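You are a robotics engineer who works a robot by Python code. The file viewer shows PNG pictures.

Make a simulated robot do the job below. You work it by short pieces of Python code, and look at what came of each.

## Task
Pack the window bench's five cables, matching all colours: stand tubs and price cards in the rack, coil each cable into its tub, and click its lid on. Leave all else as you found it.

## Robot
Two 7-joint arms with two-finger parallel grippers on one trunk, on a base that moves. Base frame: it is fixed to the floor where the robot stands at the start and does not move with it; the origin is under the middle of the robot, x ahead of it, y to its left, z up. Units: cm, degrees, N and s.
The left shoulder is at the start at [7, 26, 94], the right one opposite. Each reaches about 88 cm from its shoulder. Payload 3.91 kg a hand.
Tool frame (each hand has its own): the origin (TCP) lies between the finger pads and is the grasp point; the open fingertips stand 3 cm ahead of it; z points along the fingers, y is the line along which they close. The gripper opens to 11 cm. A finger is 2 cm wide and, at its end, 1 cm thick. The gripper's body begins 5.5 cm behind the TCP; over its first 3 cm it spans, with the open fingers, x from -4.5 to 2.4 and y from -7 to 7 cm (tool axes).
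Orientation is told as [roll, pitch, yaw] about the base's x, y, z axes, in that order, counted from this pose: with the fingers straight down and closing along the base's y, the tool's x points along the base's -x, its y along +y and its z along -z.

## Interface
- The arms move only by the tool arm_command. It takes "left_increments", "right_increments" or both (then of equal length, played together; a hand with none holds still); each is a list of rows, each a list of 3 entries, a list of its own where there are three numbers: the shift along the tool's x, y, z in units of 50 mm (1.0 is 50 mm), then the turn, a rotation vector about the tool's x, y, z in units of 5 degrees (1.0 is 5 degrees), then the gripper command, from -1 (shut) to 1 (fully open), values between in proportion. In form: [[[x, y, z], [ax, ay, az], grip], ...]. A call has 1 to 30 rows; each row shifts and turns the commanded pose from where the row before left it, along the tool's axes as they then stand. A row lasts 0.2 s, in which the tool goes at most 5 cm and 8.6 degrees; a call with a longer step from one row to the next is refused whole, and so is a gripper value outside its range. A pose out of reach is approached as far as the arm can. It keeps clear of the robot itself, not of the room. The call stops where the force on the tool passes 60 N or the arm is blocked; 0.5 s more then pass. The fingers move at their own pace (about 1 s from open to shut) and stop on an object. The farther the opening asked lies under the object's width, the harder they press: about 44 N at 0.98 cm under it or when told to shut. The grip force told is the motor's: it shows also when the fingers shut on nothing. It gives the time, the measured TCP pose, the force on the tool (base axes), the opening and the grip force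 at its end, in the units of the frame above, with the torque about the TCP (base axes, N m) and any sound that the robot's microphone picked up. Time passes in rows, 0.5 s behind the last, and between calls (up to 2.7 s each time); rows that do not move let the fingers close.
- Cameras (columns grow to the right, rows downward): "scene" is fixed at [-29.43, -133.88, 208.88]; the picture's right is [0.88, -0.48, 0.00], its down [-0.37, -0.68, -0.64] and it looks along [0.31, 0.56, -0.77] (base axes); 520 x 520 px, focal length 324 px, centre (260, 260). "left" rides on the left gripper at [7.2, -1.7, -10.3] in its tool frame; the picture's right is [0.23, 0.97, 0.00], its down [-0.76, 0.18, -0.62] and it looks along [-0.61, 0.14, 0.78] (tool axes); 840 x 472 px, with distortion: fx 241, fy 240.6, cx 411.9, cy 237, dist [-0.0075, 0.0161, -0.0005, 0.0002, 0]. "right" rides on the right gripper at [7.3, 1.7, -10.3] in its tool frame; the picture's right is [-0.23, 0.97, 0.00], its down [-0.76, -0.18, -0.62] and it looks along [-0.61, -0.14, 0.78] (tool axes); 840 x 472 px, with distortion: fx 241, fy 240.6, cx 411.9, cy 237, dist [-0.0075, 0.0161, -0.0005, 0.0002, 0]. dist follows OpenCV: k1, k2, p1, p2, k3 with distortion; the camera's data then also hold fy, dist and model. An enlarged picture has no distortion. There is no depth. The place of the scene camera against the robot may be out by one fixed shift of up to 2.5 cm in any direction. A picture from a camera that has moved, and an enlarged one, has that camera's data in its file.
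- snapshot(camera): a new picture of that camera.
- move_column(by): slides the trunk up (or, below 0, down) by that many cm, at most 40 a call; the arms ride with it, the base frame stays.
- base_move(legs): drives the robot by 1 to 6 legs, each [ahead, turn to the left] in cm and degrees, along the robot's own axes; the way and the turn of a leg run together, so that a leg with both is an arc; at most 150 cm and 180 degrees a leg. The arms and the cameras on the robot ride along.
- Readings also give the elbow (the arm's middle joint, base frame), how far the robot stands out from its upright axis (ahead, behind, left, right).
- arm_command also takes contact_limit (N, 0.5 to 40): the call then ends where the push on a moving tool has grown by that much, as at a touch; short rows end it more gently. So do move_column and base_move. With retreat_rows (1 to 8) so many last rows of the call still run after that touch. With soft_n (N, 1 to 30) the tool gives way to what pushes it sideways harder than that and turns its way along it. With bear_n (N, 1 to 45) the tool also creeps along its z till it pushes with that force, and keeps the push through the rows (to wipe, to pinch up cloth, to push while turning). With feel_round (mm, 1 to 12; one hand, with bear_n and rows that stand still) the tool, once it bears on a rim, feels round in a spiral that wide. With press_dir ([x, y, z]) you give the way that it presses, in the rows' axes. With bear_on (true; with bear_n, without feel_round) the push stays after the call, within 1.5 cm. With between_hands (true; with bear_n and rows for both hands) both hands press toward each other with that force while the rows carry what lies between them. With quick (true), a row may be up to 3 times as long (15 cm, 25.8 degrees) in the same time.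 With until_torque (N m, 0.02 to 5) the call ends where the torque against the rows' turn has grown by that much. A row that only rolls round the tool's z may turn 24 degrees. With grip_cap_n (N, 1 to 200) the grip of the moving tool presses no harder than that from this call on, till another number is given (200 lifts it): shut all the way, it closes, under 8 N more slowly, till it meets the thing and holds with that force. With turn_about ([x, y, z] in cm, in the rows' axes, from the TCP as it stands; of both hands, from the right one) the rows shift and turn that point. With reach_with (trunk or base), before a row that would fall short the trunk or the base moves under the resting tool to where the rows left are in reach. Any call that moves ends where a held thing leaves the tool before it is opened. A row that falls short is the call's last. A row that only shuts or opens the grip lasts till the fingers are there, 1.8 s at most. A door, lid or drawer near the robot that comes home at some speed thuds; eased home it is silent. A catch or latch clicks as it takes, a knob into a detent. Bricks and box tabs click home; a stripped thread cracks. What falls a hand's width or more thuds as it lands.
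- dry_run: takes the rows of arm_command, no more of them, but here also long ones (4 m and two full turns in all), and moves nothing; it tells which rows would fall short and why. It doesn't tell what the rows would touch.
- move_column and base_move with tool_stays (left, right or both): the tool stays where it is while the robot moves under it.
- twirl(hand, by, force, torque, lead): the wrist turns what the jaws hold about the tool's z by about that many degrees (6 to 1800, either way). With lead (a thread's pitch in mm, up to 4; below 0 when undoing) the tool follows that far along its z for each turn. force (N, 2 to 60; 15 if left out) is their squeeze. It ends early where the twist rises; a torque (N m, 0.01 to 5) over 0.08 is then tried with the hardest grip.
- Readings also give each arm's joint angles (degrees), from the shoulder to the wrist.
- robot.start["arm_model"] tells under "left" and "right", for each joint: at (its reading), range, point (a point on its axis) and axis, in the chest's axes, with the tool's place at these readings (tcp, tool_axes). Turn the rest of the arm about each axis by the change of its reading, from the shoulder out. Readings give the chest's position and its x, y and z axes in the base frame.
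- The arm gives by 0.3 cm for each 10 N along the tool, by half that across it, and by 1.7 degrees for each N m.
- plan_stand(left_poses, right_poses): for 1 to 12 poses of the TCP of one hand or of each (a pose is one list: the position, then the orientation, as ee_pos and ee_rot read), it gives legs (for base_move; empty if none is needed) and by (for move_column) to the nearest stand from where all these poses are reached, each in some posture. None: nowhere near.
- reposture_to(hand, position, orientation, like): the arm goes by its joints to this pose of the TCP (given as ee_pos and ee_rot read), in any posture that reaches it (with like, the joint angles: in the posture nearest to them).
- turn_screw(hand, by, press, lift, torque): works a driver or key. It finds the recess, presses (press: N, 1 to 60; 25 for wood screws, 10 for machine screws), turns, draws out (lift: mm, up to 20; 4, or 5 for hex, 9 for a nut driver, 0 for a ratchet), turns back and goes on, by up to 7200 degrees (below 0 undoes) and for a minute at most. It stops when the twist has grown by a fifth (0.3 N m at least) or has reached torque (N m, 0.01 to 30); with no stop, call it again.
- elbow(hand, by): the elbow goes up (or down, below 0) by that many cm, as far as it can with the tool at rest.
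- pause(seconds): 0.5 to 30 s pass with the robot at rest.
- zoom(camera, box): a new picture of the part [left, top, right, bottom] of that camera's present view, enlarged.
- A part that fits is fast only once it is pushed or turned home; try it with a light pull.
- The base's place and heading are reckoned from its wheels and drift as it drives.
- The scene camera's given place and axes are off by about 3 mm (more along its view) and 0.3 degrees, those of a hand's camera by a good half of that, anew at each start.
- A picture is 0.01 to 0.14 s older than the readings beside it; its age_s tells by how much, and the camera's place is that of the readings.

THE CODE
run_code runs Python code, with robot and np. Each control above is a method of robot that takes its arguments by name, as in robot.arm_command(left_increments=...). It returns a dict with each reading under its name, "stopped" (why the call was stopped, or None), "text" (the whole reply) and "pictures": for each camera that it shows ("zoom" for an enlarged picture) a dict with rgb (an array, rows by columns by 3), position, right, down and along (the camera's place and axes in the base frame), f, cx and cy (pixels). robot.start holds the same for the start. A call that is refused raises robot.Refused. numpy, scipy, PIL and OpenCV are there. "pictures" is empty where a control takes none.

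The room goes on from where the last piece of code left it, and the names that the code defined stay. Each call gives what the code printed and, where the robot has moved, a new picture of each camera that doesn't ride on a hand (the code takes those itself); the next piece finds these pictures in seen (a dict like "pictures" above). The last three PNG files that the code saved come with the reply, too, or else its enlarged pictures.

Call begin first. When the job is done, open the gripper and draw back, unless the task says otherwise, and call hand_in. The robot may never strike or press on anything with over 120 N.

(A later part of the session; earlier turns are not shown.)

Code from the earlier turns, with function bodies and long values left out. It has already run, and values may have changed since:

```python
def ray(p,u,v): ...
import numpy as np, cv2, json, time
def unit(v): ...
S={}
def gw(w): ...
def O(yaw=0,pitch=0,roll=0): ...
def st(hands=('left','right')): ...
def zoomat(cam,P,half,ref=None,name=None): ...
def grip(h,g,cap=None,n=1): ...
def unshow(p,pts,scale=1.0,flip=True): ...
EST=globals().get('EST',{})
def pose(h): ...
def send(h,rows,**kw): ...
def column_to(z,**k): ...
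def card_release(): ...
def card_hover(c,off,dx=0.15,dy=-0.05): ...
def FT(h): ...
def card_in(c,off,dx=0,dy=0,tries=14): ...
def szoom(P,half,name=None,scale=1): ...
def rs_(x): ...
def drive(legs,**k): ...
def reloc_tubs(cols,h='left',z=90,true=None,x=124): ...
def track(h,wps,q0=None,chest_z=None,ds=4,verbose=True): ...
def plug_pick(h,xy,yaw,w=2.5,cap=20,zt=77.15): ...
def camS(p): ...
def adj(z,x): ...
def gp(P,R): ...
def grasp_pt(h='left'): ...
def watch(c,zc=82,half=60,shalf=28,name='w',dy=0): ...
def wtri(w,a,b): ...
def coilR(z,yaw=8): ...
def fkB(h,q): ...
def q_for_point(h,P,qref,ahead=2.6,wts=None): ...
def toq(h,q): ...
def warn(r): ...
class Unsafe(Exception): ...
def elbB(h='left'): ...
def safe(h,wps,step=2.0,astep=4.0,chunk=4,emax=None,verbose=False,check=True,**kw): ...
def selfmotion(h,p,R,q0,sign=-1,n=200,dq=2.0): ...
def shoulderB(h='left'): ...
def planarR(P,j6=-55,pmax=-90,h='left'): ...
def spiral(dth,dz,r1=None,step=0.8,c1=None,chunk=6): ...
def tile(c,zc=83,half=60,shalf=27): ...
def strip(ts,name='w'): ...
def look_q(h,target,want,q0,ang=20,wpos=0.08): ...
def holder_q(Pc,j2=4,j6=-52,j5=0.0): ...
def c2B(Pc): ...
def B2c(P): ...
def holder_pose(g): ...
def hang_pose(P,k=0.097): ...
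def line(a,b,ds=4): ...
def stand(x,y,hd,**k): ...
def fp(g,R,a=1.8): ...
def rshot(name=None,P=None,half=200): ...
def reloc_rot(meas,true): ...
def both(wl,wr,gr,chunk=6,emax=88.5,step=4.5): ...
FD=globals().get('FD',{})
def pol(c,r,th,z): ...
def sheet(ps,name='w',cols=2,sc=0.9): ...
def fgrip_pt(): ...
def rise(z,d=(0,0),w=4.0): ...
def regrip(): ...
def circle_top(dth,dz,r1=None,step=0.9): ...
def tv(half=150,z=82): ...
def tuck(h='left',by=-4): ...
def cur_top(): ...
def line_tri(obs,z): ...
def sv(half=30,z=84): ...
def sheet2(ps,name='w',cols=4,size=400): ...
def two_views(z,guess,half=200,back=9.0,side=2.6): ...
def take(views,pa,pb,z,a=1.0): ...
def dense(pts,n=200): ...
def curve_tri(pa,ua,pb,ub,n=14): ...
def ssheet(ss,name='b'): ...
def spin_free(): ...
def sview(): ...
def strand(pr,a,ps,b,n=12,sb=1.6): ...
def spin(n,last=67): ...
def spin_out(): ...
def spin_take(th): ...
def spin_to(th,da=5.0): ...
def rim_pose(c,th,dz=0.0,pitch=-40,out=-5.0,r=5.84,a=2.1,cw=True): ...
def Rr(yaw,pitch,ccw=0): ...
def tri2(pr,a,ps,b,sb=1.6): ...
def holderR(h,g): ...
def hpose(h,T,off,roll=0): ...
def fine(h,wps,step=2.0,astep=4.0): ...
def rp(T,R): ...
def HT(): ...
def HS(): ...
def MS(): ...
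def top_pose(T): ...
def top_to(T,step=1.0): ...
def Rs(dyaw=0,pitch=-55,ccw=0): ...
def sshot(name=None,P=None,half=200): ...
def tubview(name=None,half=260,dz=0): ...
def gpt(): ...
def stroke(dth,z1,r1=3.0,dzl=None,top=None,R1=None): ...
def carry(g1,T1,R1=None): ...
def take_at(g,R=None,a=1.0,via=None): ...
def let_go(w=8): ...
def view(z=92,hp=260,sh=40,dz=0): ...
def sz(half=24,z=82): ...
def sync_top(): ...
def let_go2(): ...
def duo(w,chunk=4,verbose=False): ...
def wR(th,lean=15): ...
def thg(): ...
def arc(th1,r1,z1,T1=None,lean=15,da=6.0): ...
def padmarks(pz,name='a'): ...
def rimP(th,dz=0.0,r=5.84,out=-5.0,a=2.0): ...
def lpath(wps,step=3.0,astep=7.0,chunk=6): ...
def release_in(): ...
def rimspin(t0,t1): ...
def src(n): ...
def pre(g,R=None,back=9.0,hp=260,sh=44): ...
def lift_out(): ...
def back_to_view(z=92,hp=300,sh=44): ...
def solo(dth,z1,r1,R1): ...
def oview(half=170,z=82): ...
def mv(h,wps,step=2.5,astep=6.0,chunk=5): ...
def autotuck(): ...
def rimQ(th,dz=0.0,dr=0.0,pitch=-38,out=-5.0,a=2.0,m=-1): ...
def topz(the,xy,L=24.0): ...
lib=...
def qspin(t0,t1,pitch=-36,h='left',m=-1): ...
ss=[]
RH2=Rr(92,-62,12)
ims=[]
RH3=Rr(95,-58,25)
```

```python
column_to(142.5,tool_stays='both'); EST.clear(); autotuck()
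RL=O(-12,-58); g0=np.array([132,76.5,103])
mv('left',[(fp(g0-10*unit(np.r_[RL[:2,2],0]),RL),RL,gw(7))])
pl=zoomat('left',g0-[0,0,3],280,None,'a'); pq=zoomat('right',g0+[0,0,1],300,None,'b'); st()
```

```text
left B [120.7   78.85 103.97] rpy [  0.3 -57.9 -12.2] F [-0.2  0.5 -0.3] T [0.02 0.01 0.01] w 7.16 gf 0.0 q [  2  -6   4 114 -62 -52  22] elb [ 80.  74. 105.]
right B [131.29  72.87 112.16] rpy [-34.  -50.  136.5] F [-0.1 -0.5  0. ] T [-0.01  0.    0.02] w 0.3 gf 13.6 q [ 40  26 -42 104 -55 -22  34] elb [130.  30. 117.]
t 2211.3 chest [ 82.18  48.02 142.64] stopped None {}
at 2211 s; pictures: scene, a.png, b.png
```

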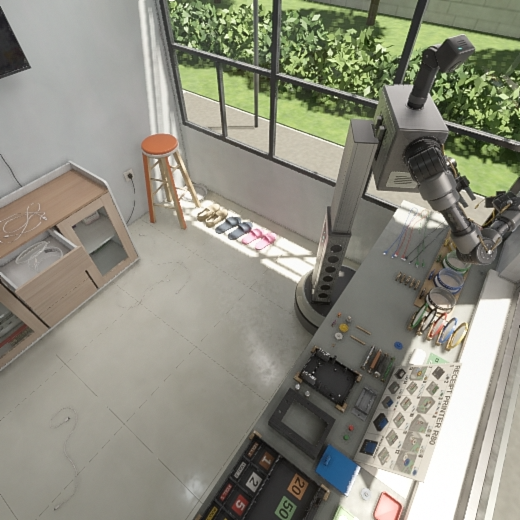

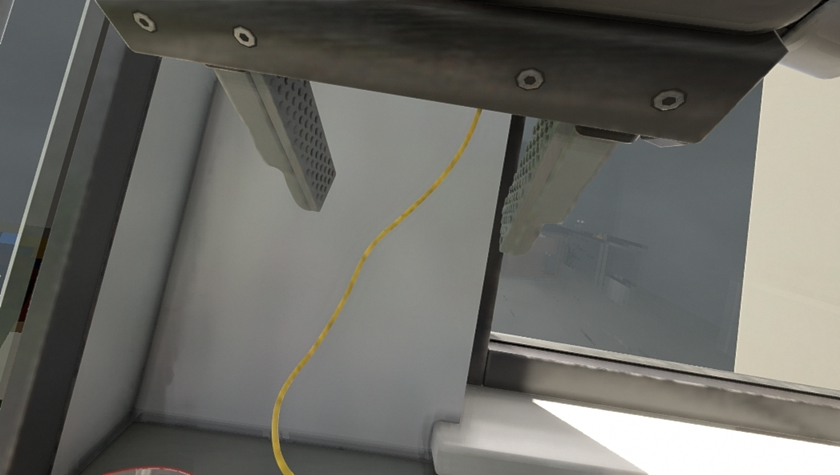

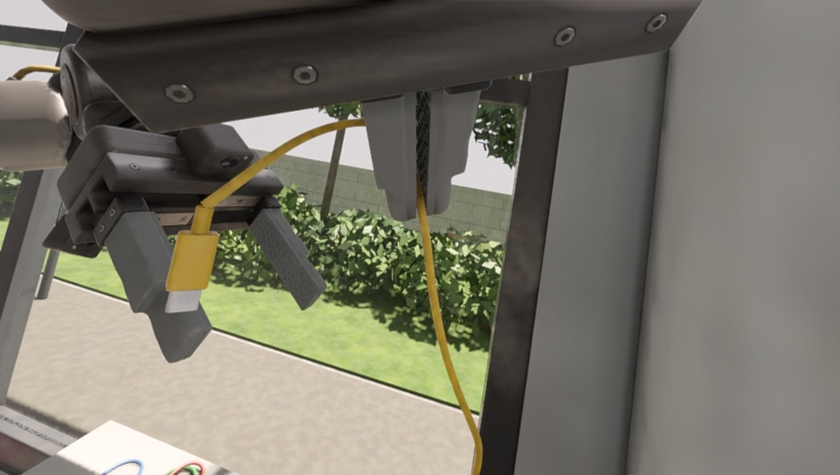

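```python
cv=curve_tri(pq,unshow(pq,[(420,195),(428,260),(440,335),(457,392),(476,432),(478,470)]),pl,unshow(pl,[(480,112),(462,150),(435,188),(400,218),(372,245),(350,290),(320,340),(285,388),(276,430),(287,470)]),10)
print(np.c_[cv,np.linalg.norm(cv[:,:3]-gpt(),axis=1)].round(2))
o,d=ray(pq,*unshow(pq,[(205,205)])[0]); print([ (o+d*t).round(1) for t in (8,9,10,11,12)], gpt())
```

```text
[[131.31  74.03 110.8    1.97   0.68]
 [131.67  74.07 109.61   0.74   1.92]
 [132.04  74.04 108.47   0.04   3.12]
 [132.39  74.31 107.28   0.     4.37]
 [132.76  74.63 106.06   0.02   5.67]
 [133.17  75.05 104.81   0.01   7.03]
 [133.7   75.66 103.47   0.03   8.55]
 [134.47  76.66 102.     0.02  10.38]
 [135.24  78.34  99.94   0.    12.98]
 [135.59  79.57  97.75   0.04  15.45]]
[array([128.5,  66.2, 110.2]), array([127.9,  66.9, 110.1]), array([127.2,  67.7, 109.9]), array([126.6,  68.4, 109.7]), array([125.9,  69.1, 109.6])] [131.19  73.97 111.47]
at 2211 s; pictures: none, as the robot has not moved
```

```python
lib+='''
def grab(h,g,t,yaw,pitch,a=1.3,w=2.8,back=6.0,rng=(-70,70)):
    """take a strand at g (running along t toward the free end) with hand h"""
    g=np.array(g,float); t=unit(np.array(t,float)); k=min(np.arange(rng[0],rng[1],2.0),key=lambda k:abs(Rr(yaw,pitch,k)[:,1]@t)+(0 if Rr(yaw,pitch,k)[:,0]@t<0 else 5)); R=Rr(yaw,pitch,k)
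    print('roll',k,'cable in tool',(R.T@t).round(2))
    mv(h,[(fp(g,R,a)-back*R[:,2],R,gw(w))],step=2,astep=5); mv(h,[(fp(g,R,a),R)],step=1.0,chunk=8); p=zoomat(h,g,190)
    grip(h,-1,cap=12,n=2); wd=S[h+'_gripper_width']; print('w',wd); FD['a']=a; return wd>0.12,p
'''
exec(lib[lib.rindex('def grab('):])
ok,p1=grab('left',[133.0,74.9,105.3],[-0.3,-0.3,0.9],-20,-75); assert ok
grip('right',gw(2.2),n=2); p,R=pose('right'); p2=zoomat('right',[133,75,105],330)
mv('right',[(p-3.5*R[:,2],R),(p-10*R[:,2]+[-1,0,1],R,gw(6))],step=1.2); p3=zoomat('right',[133,75,105],330)
mv('right',[([122,56,106],Rr(66,-55,10),gw(9)),([117,54,97],O(54,-45),gw(9))]); FD['HT']='right'
sheet([p1,p2,p3,oview(260,92)]); ssheet([sz(34,92)]); st()
```

```text
roll -26.0 cable in tool [-0.91  0.02 -0.41]
w 0.27
left B [131.77  75.3  105.62] rpy [ 58.7 -60.2 -82.1] F [-0.4  0.3  0. ] T [-0.06 -0.03  0.  ] w 0.27 gf 16.1 q [ 11  -8  -3  92 -48 -30 -22] elb [ 86.  74. 106.]
right B [116.96  53.99  97.05] rpy [  0.2 -45.   53.8] F [0.3 0.6 0.2] T [ 0.02 -0.02  0.01] w 8.98 gf 0.1 q [-29   2 -18 129   0 -56  -9] elb [ 88.  21. 108.]
t 2228.0 chest [ 82.11  48.   142.45] stopped None {}
at 2228 s; pictures: scene, w.png, b.png
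```

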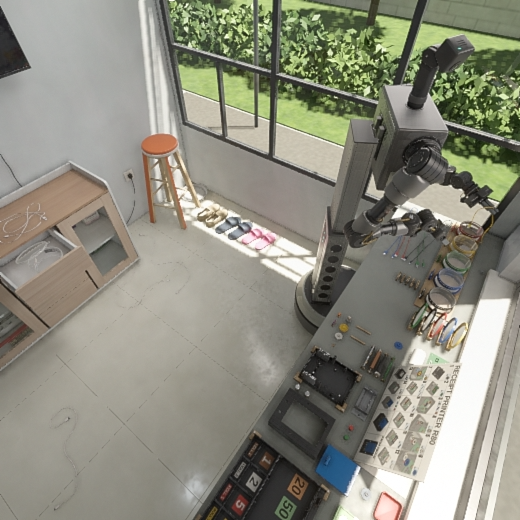

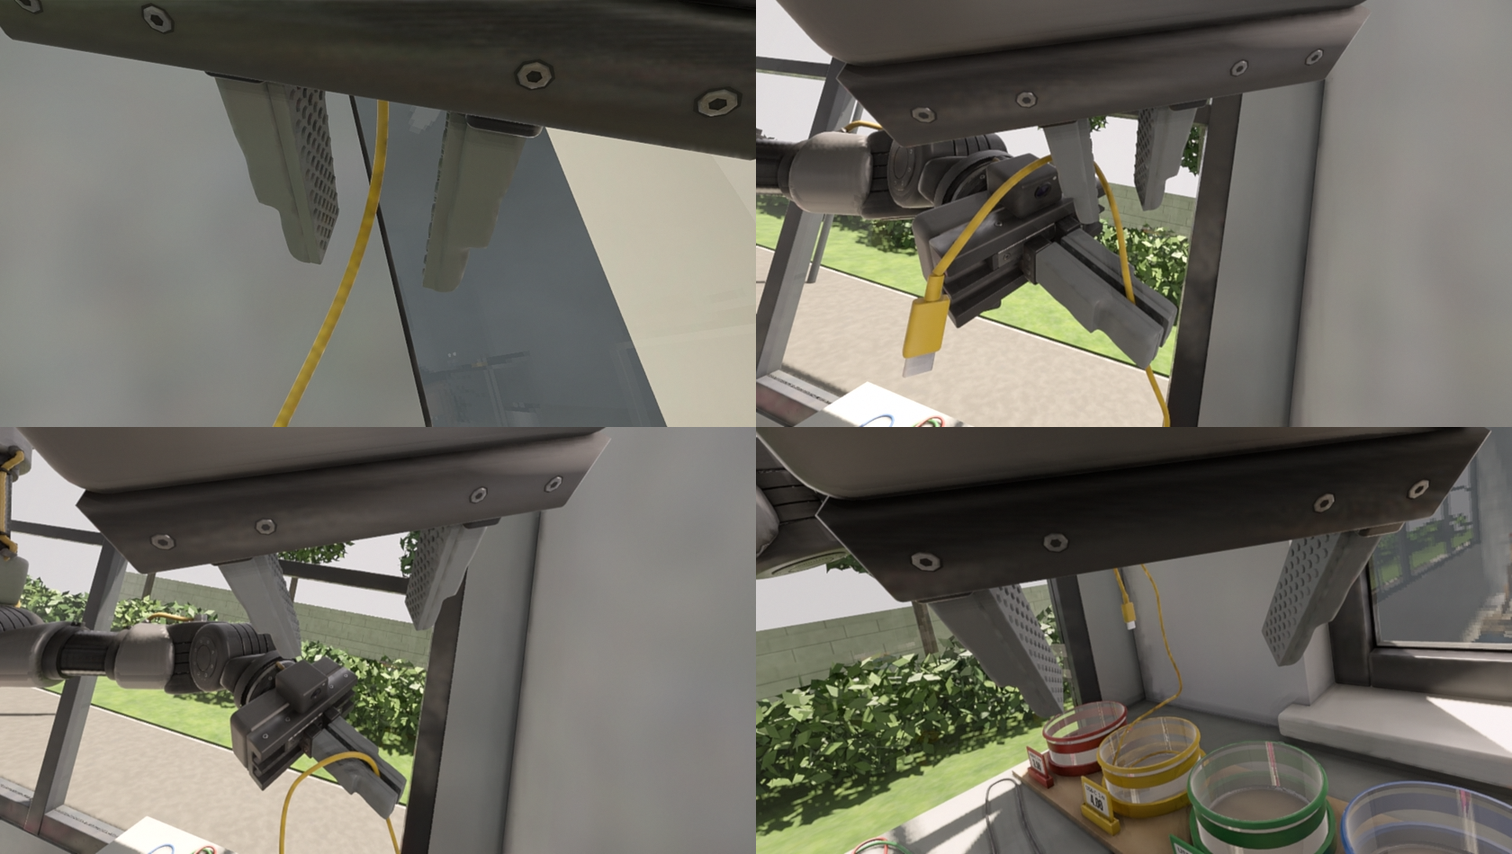

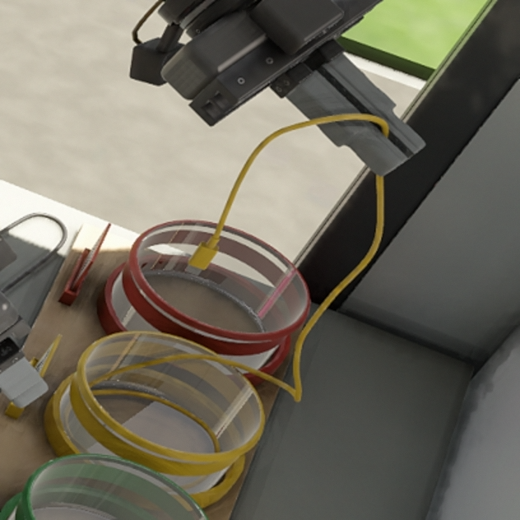

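```python
mv('right',[([116,56,94],O(48,-52),gw(9))])
ims=[];ss=[]
for g,R in (([131.5,73.8,102.5],Rr(5,-62,-5)),([129.5,74.5,99],Rr(15,-55,15))):
    mv('left',[(fp(g,R,1.3),R)],step=1,astep=4); ims.append(oview(220,87)); ims.append(tubview(dz=2,half=340)); ss.append(sz(28,87))
ssheet(ss); sheet(ims); st('left')
```

```text
left B [128.47  74.22  99.76] rpy [-20.2 -52.3  40. ] F [ 1.2 -0.1 -0.5] T [-0.01 -0.02  0.01] w 0.27 gf 16.2 q [  6  -7 -41  97  34 -49   3] elb [ 84.  73. 105.]
t 2237.3 chest [ 82.03  47.95 142.43] stopped None {}
at 2238 s; pictures: scene, b.png, w.png
```

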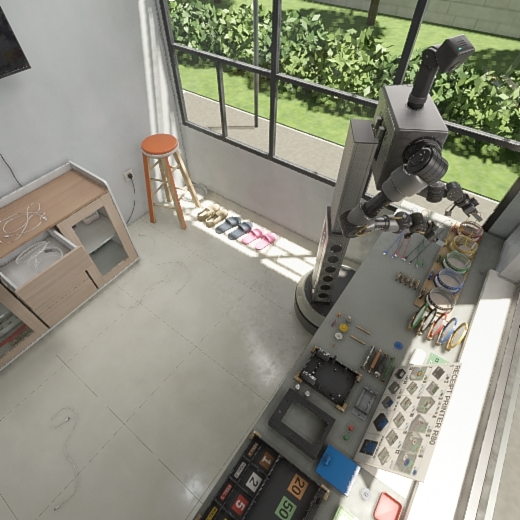

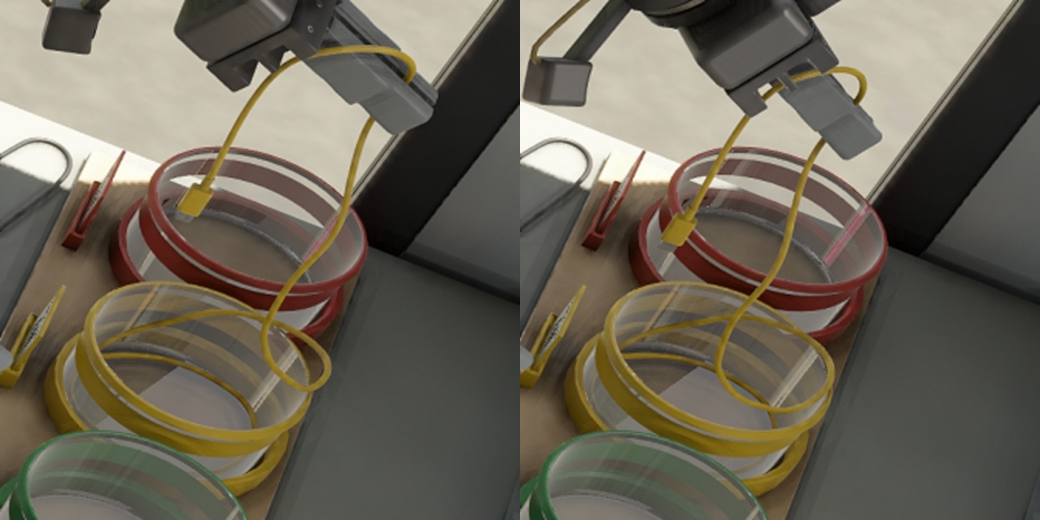

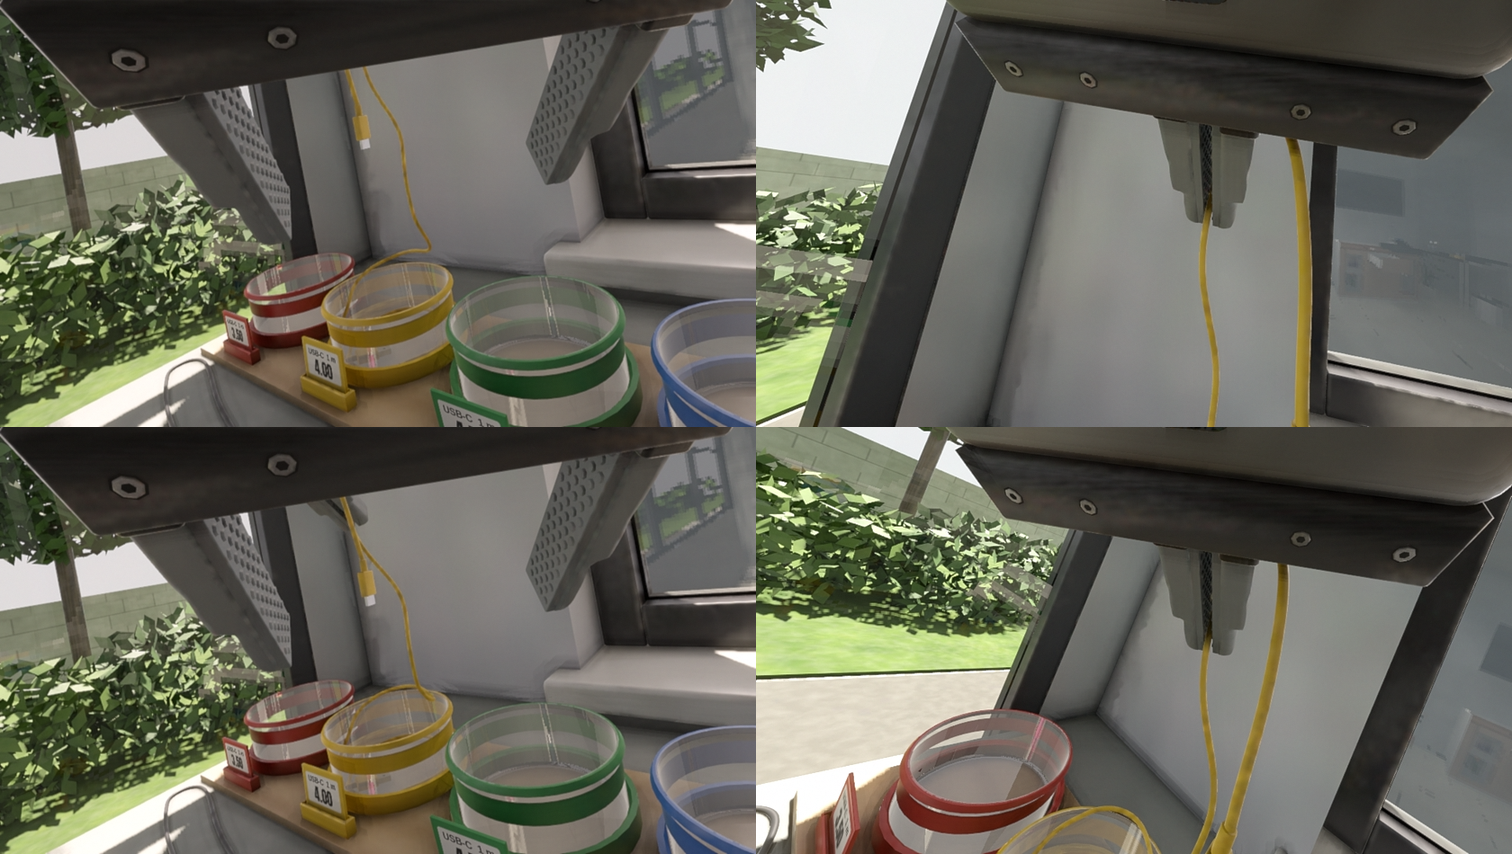

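```python
ims=[];ss=[]
for g,R in (([128.0,77.0,95.5],Rr(20,-48,28)),([128.3,79,92],Rr(20,-42,32))):
    mv('left',[(fp(g,R,1.3),R)],step=1,astep=4); ims.append(oview(150,84)); ims.append(tubview(dz=1,half=320)); ss.append(sz(22,84))
ssheet(ss); sheet(ims); st('left')
```

```text
left B [127.48  78.7   92.97] rpy [-25.6 -34.6  60.1] F [0.4 1.  0.4] T [ 0.01 -0.03 -0.01] w 0.27 gf 16.1 q [  9  -7 -34  87  30 -55  25] elb [ 85.  73. 106.]
t 2241.3 chest [ 82.05  47.96 142.41] stopped None {}
at 2242 s; pictures: scene, b.png, w.png
```

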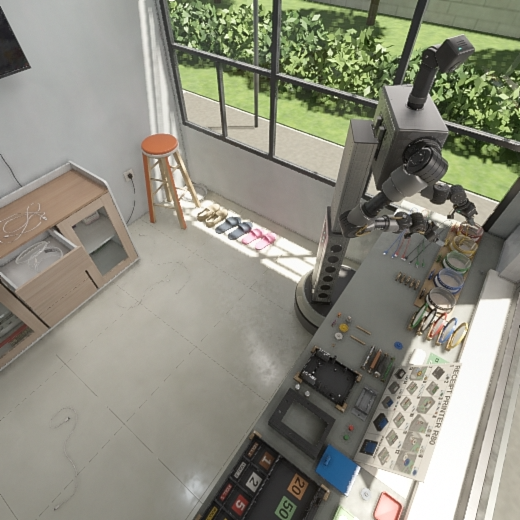

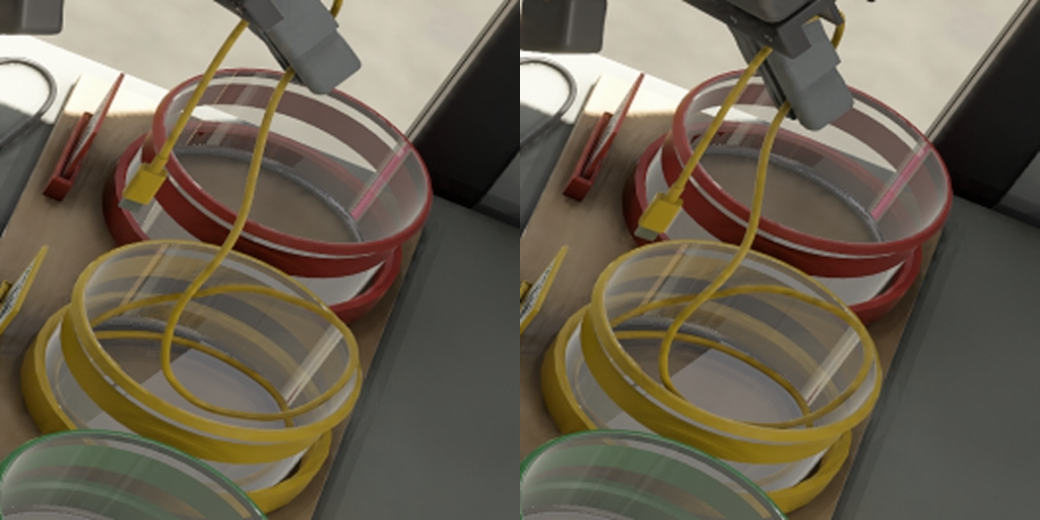

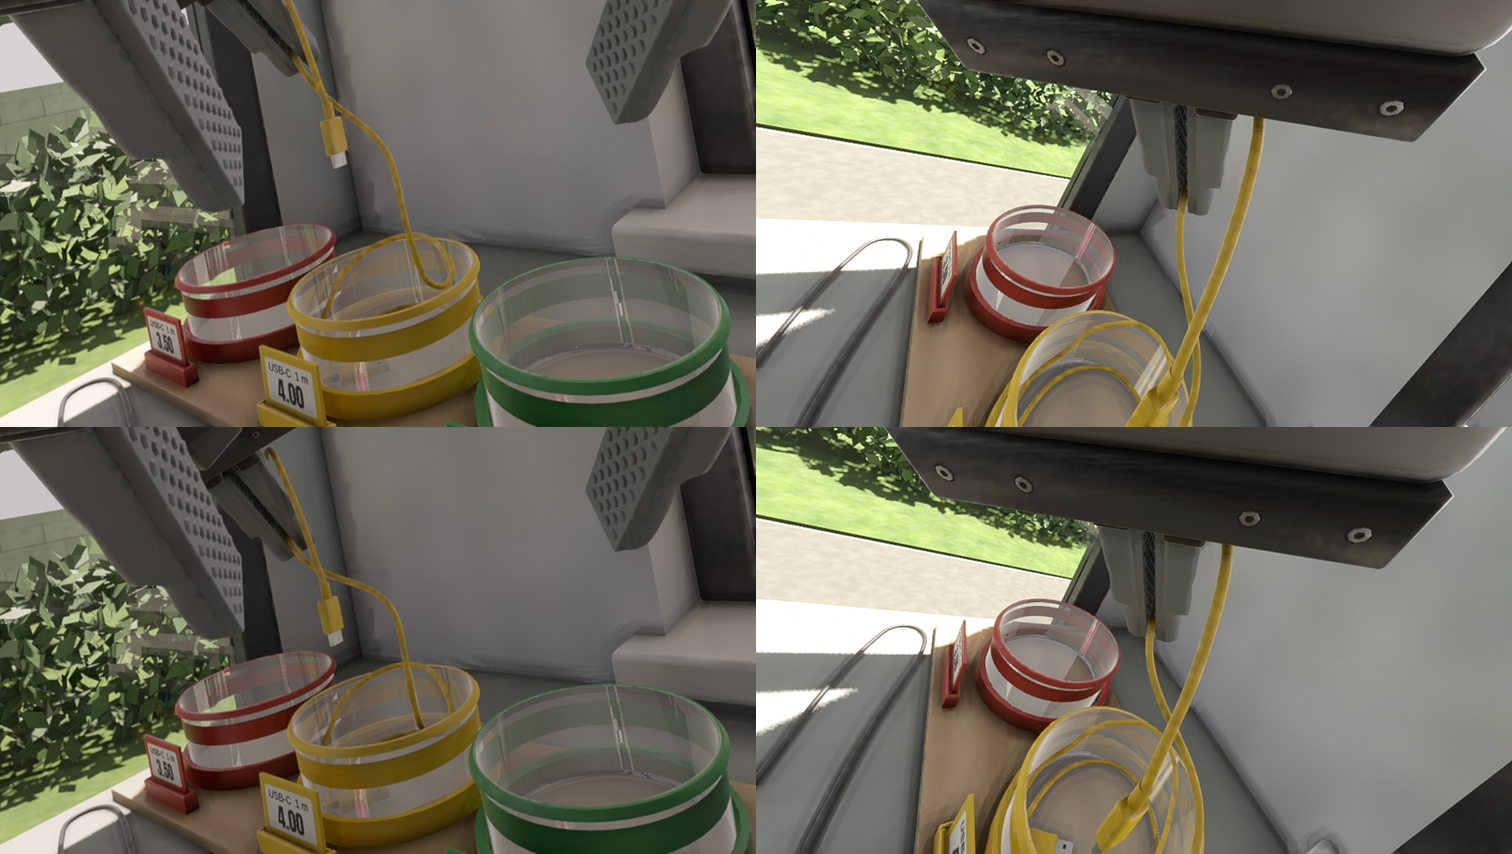

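```python
column_to(138,tool_stays='both'); EST.clear(); autotuck()
ims=[];ss=[]
for g,R in (([126.8,78.5,89],Rr(20,-33,48)),([126.8,79.0,86],Rr(18,-26,52))):
    mv('left',[(fp(g,R,1.3),R)],step=1,astep=4); ims.append(oview(130,82)); ims.append(tubview(dz=-1,half=320)); ss.append(sz(20,82))
ssheet(ss); sheet(ims); st('left')
```

```text
left B [126.29  78.87  87.24] rpy [-21.1 -15.7  72.9] F [ 0.5  0.1 -0.1] T [ 0.03 -0.    0.02] w 0.27 gf 16.5 q [ 13  -8 -31  82  26 -71  45] elb [ 88.  75. 103.]
t 2247.1 chest [ 82.05  48.01 138.93] stopped None {}
at 2248 s; pictures: scene, b.png, w.png
```

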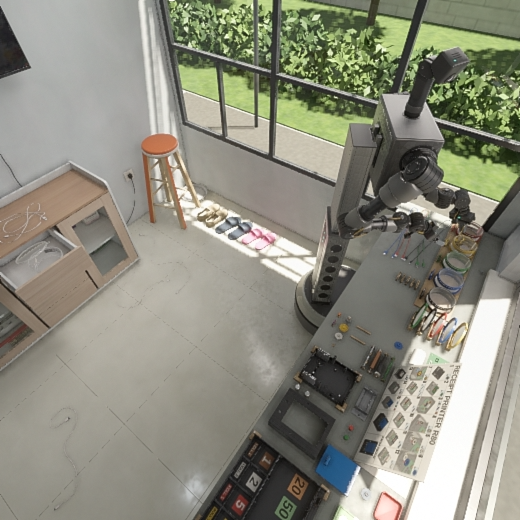

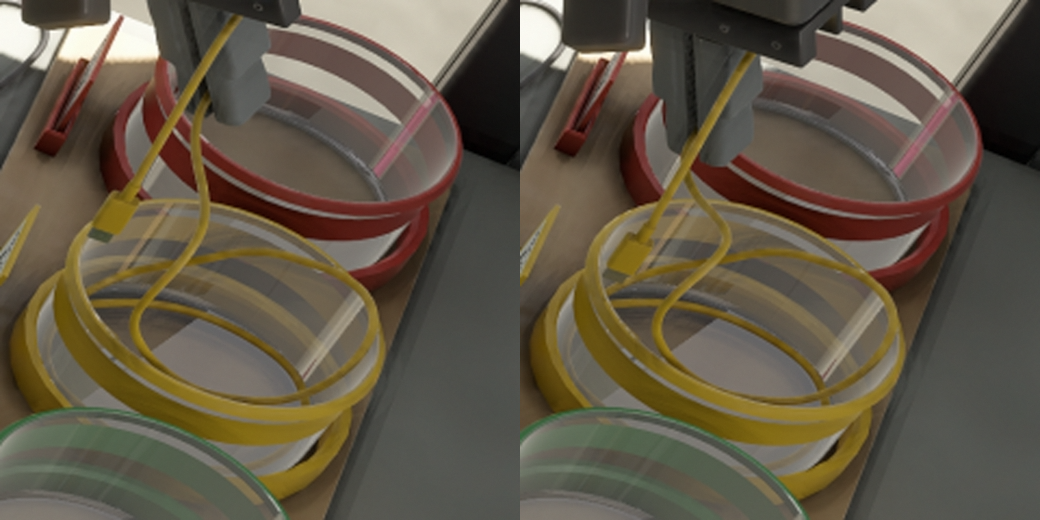

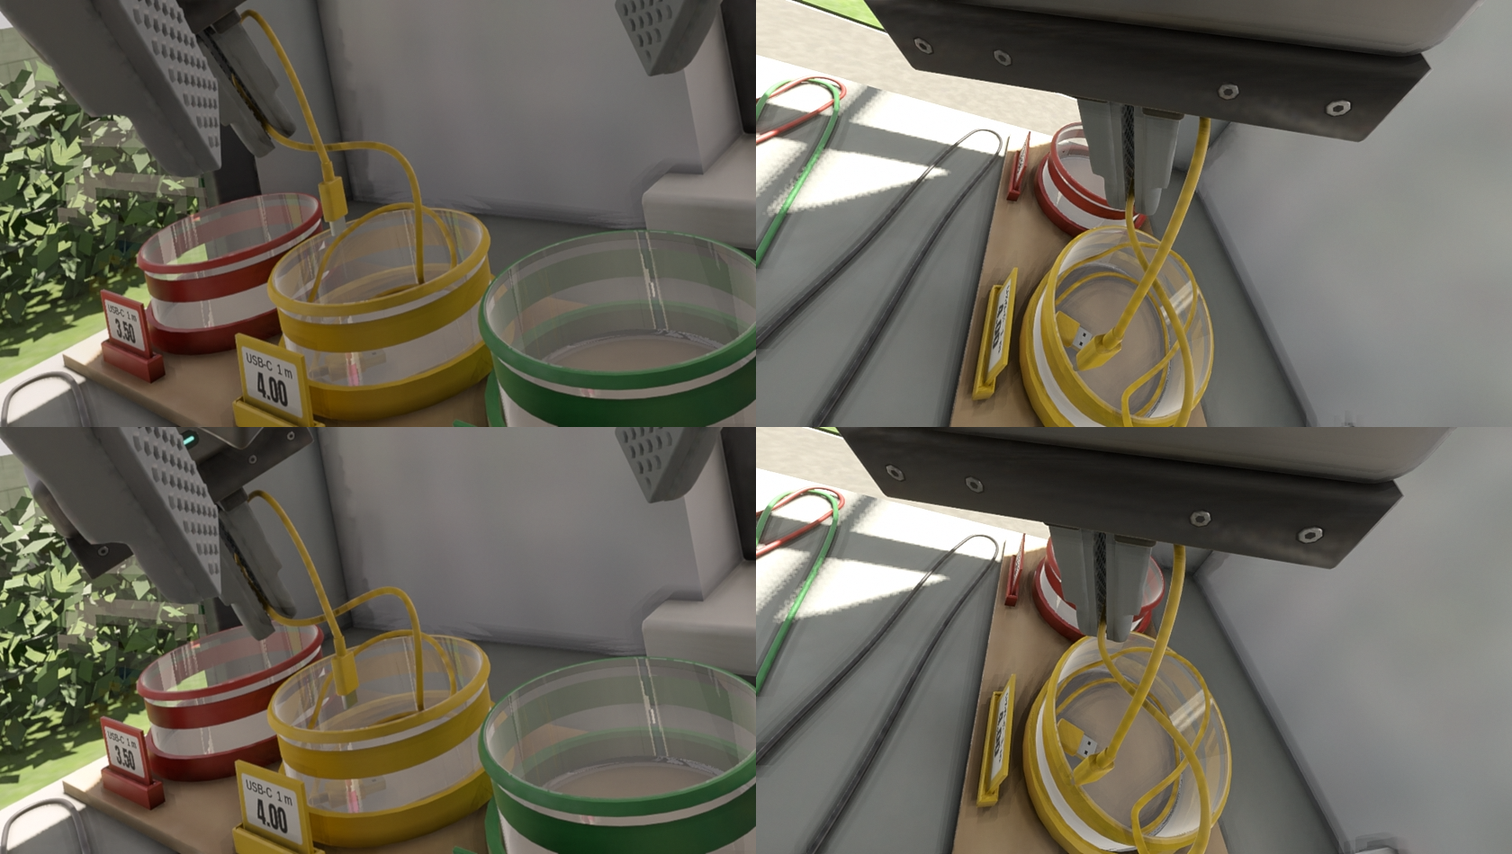

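```python
ims=[];ss=[]
for g,R in (([129.5,82,87],Rr(12,-26,22)),([132.8,82,85.5],Rr(8,-22,-10))):
    mv('left',[(fp(g,R,1.3),R)],step=0.8,astep=4); ims.append(oview(130,82)); ims.append(tubview(dz=-1,half=320)); ss.append(sz(20,82))
ssheet(ss); sheet(ims); st('left')
```

```text
left B [132.3   81.96  86.71] rpy [  4.1 -21.6  -2.8] F [-0.2 -0.9 -0.3] T [-0.04 -0.01  0.04] w 0.27 gf 16.1 q [ 28  -5 -26  64 -15 -69  10] elb [ 94.  81. 107.]
t 2253.6 chest [ 82.1   48.07 138.93] stopped None {}
at 2255 s; pictures: scene, b.png, w.png
```

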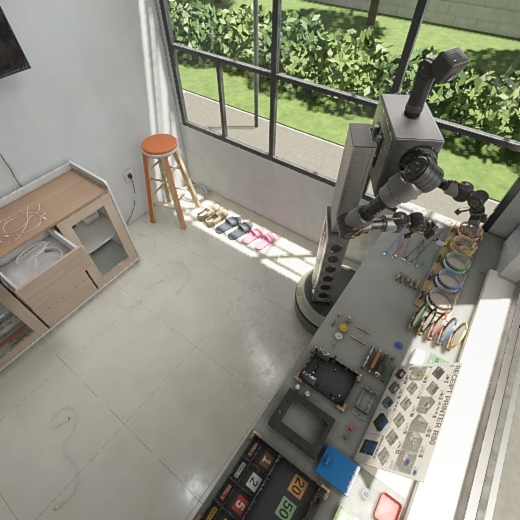

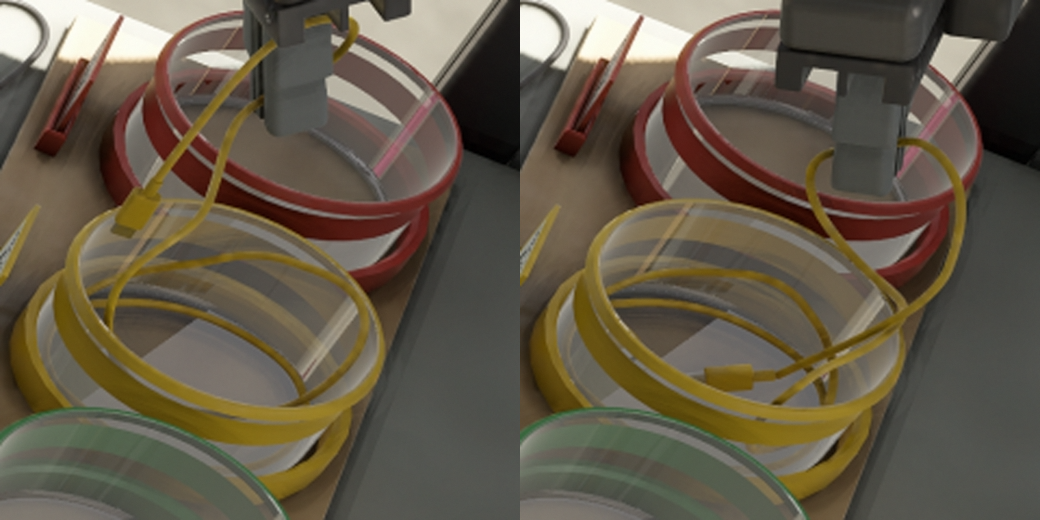

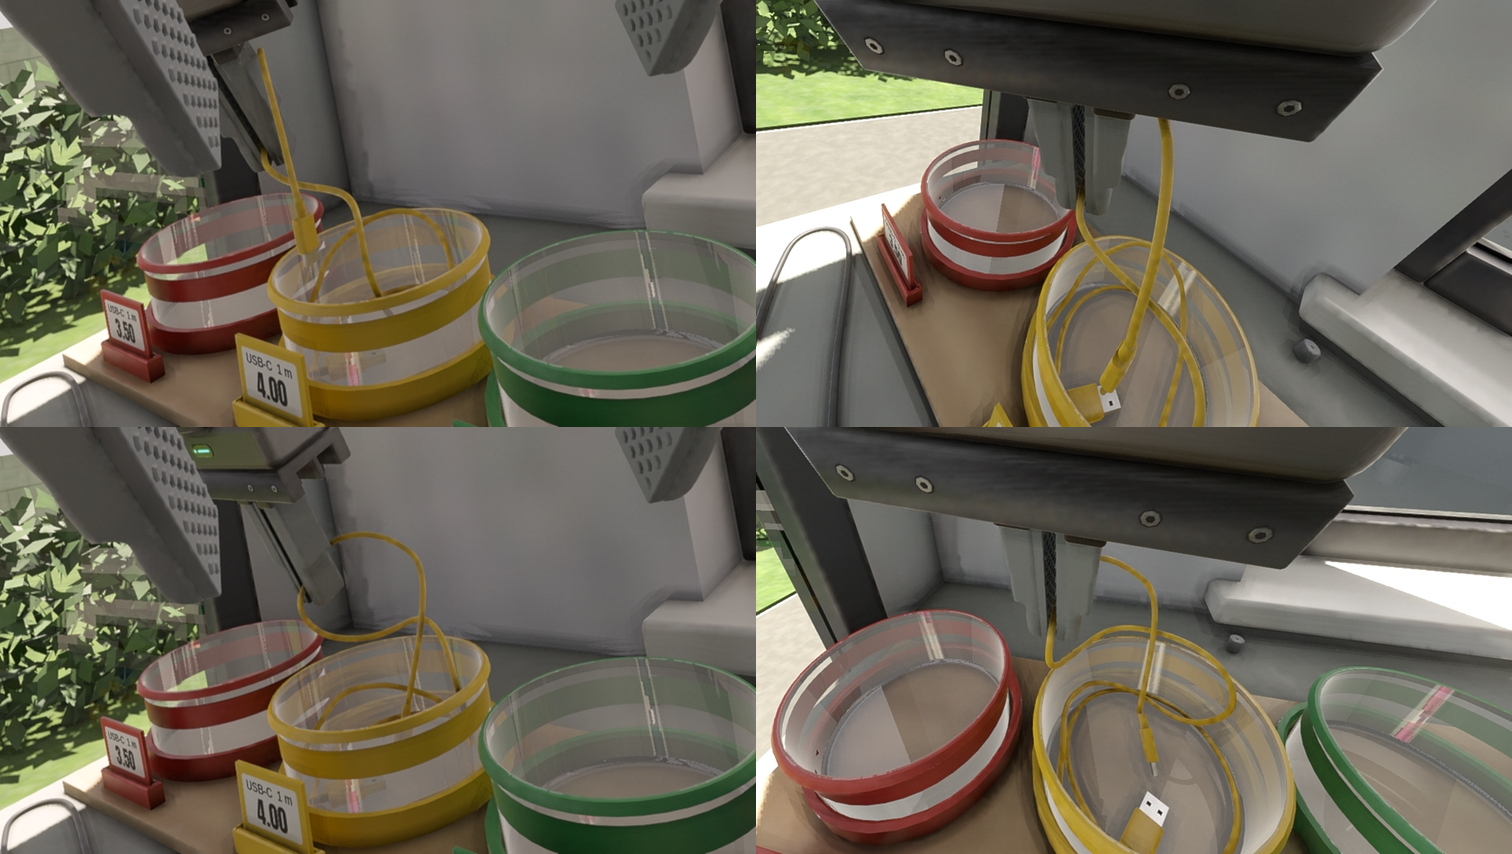

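```python
ims=[];ss=[]
for g,R in (([130,80,91],Rr(12,-35,10)),([128,77,96],Rr(12,-48,5)),([128,74.5,100],Rr(5,-58,-10))):
    mv('left',[(fp(g,R,1.3),R)],step=0.8,astep=4); ims.append(oview(170,85)); ss.append(sz(24,85))
ssheet(ss); sheet(ims); st('left')
```

```text
left B [126.83  74.33 100.72] rpy [ 15.7 -56.8 -13.5] F [-0.1 -0.2 -0.5] T [ 0.02  0.01 -0.02] w 0.27 gf 15.7 q [ 14  10 -53 108  21 -56   1] elb [ 83.  84. 103.]
t 2264.9 chest [ 81.99  48.09 138.99] stopped None {}
at 2265 s; pictures: scene, b.png, w.png
```

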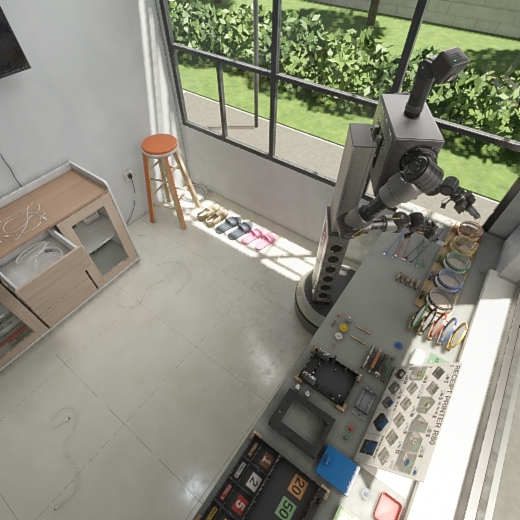

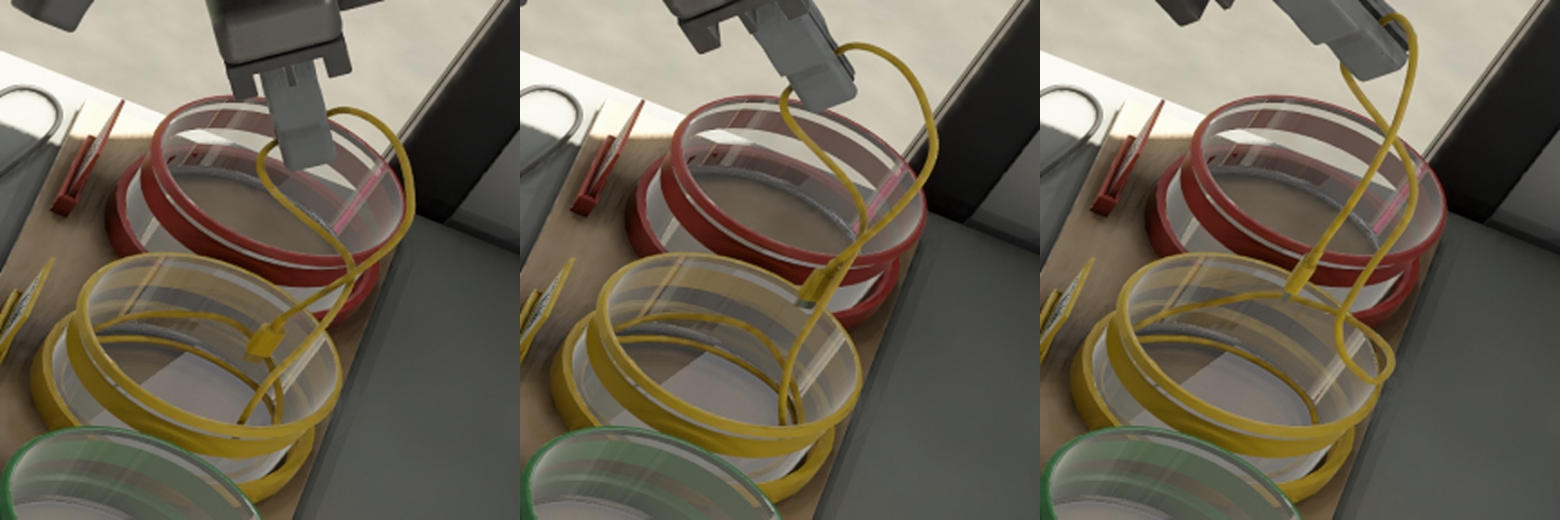

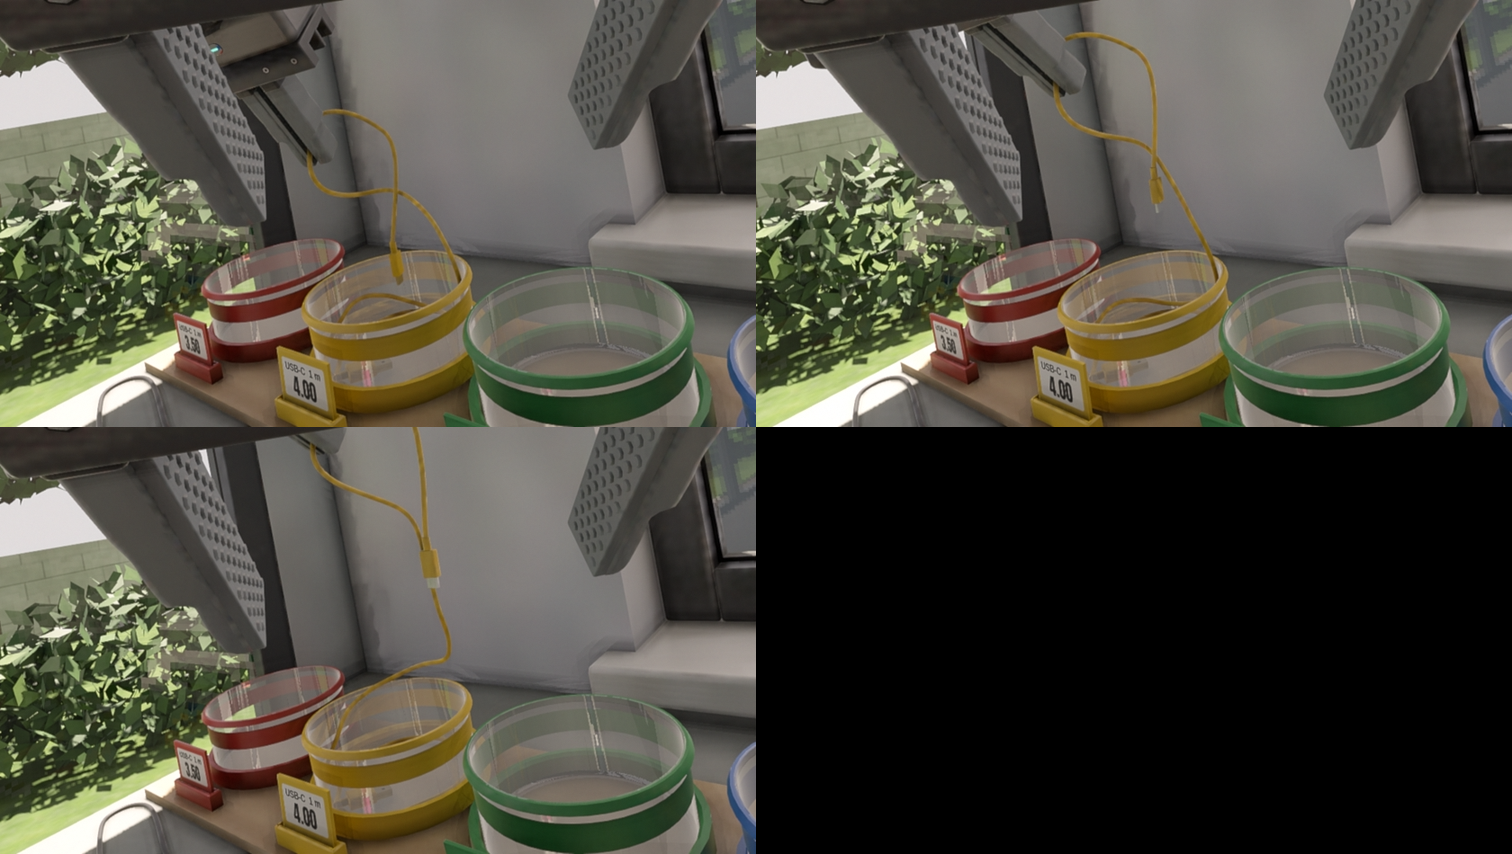

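```python
ims=[];ss=[]
for g,R in (([126,73.5,95.5],Rr(8,-52,10)),([124.5,73.5,90],Rr(12,-42,40)),([123.5,75.5,86.5],Rr(10,-36,60))):
    mv('left',[(fp(g,R,1.3),R)],step=0.8,astep=4); ims.append(oview(170,83)); ims.append(tubview(dz=-1,half=340)); ss.append(szoom([129,76.6,83],22))
ssheet(ss); sheet(ims); st('left')
```

```text
left B [122.74  75.37  87.52] rpy [-32.1 -17.1  75. ] F [ 0.7  0.8 -0.8] T [-0.01  0.02  0.02] w 0.27 gf 15.7 q [  1  -8 -29  94  22 -61  44] elb [ 81.  71. 102.]
t 2274.6 chest [ 82.03  48.12 138.99] stopped None {}
at 2276 s; pictures: scene, b.png, w.png
```

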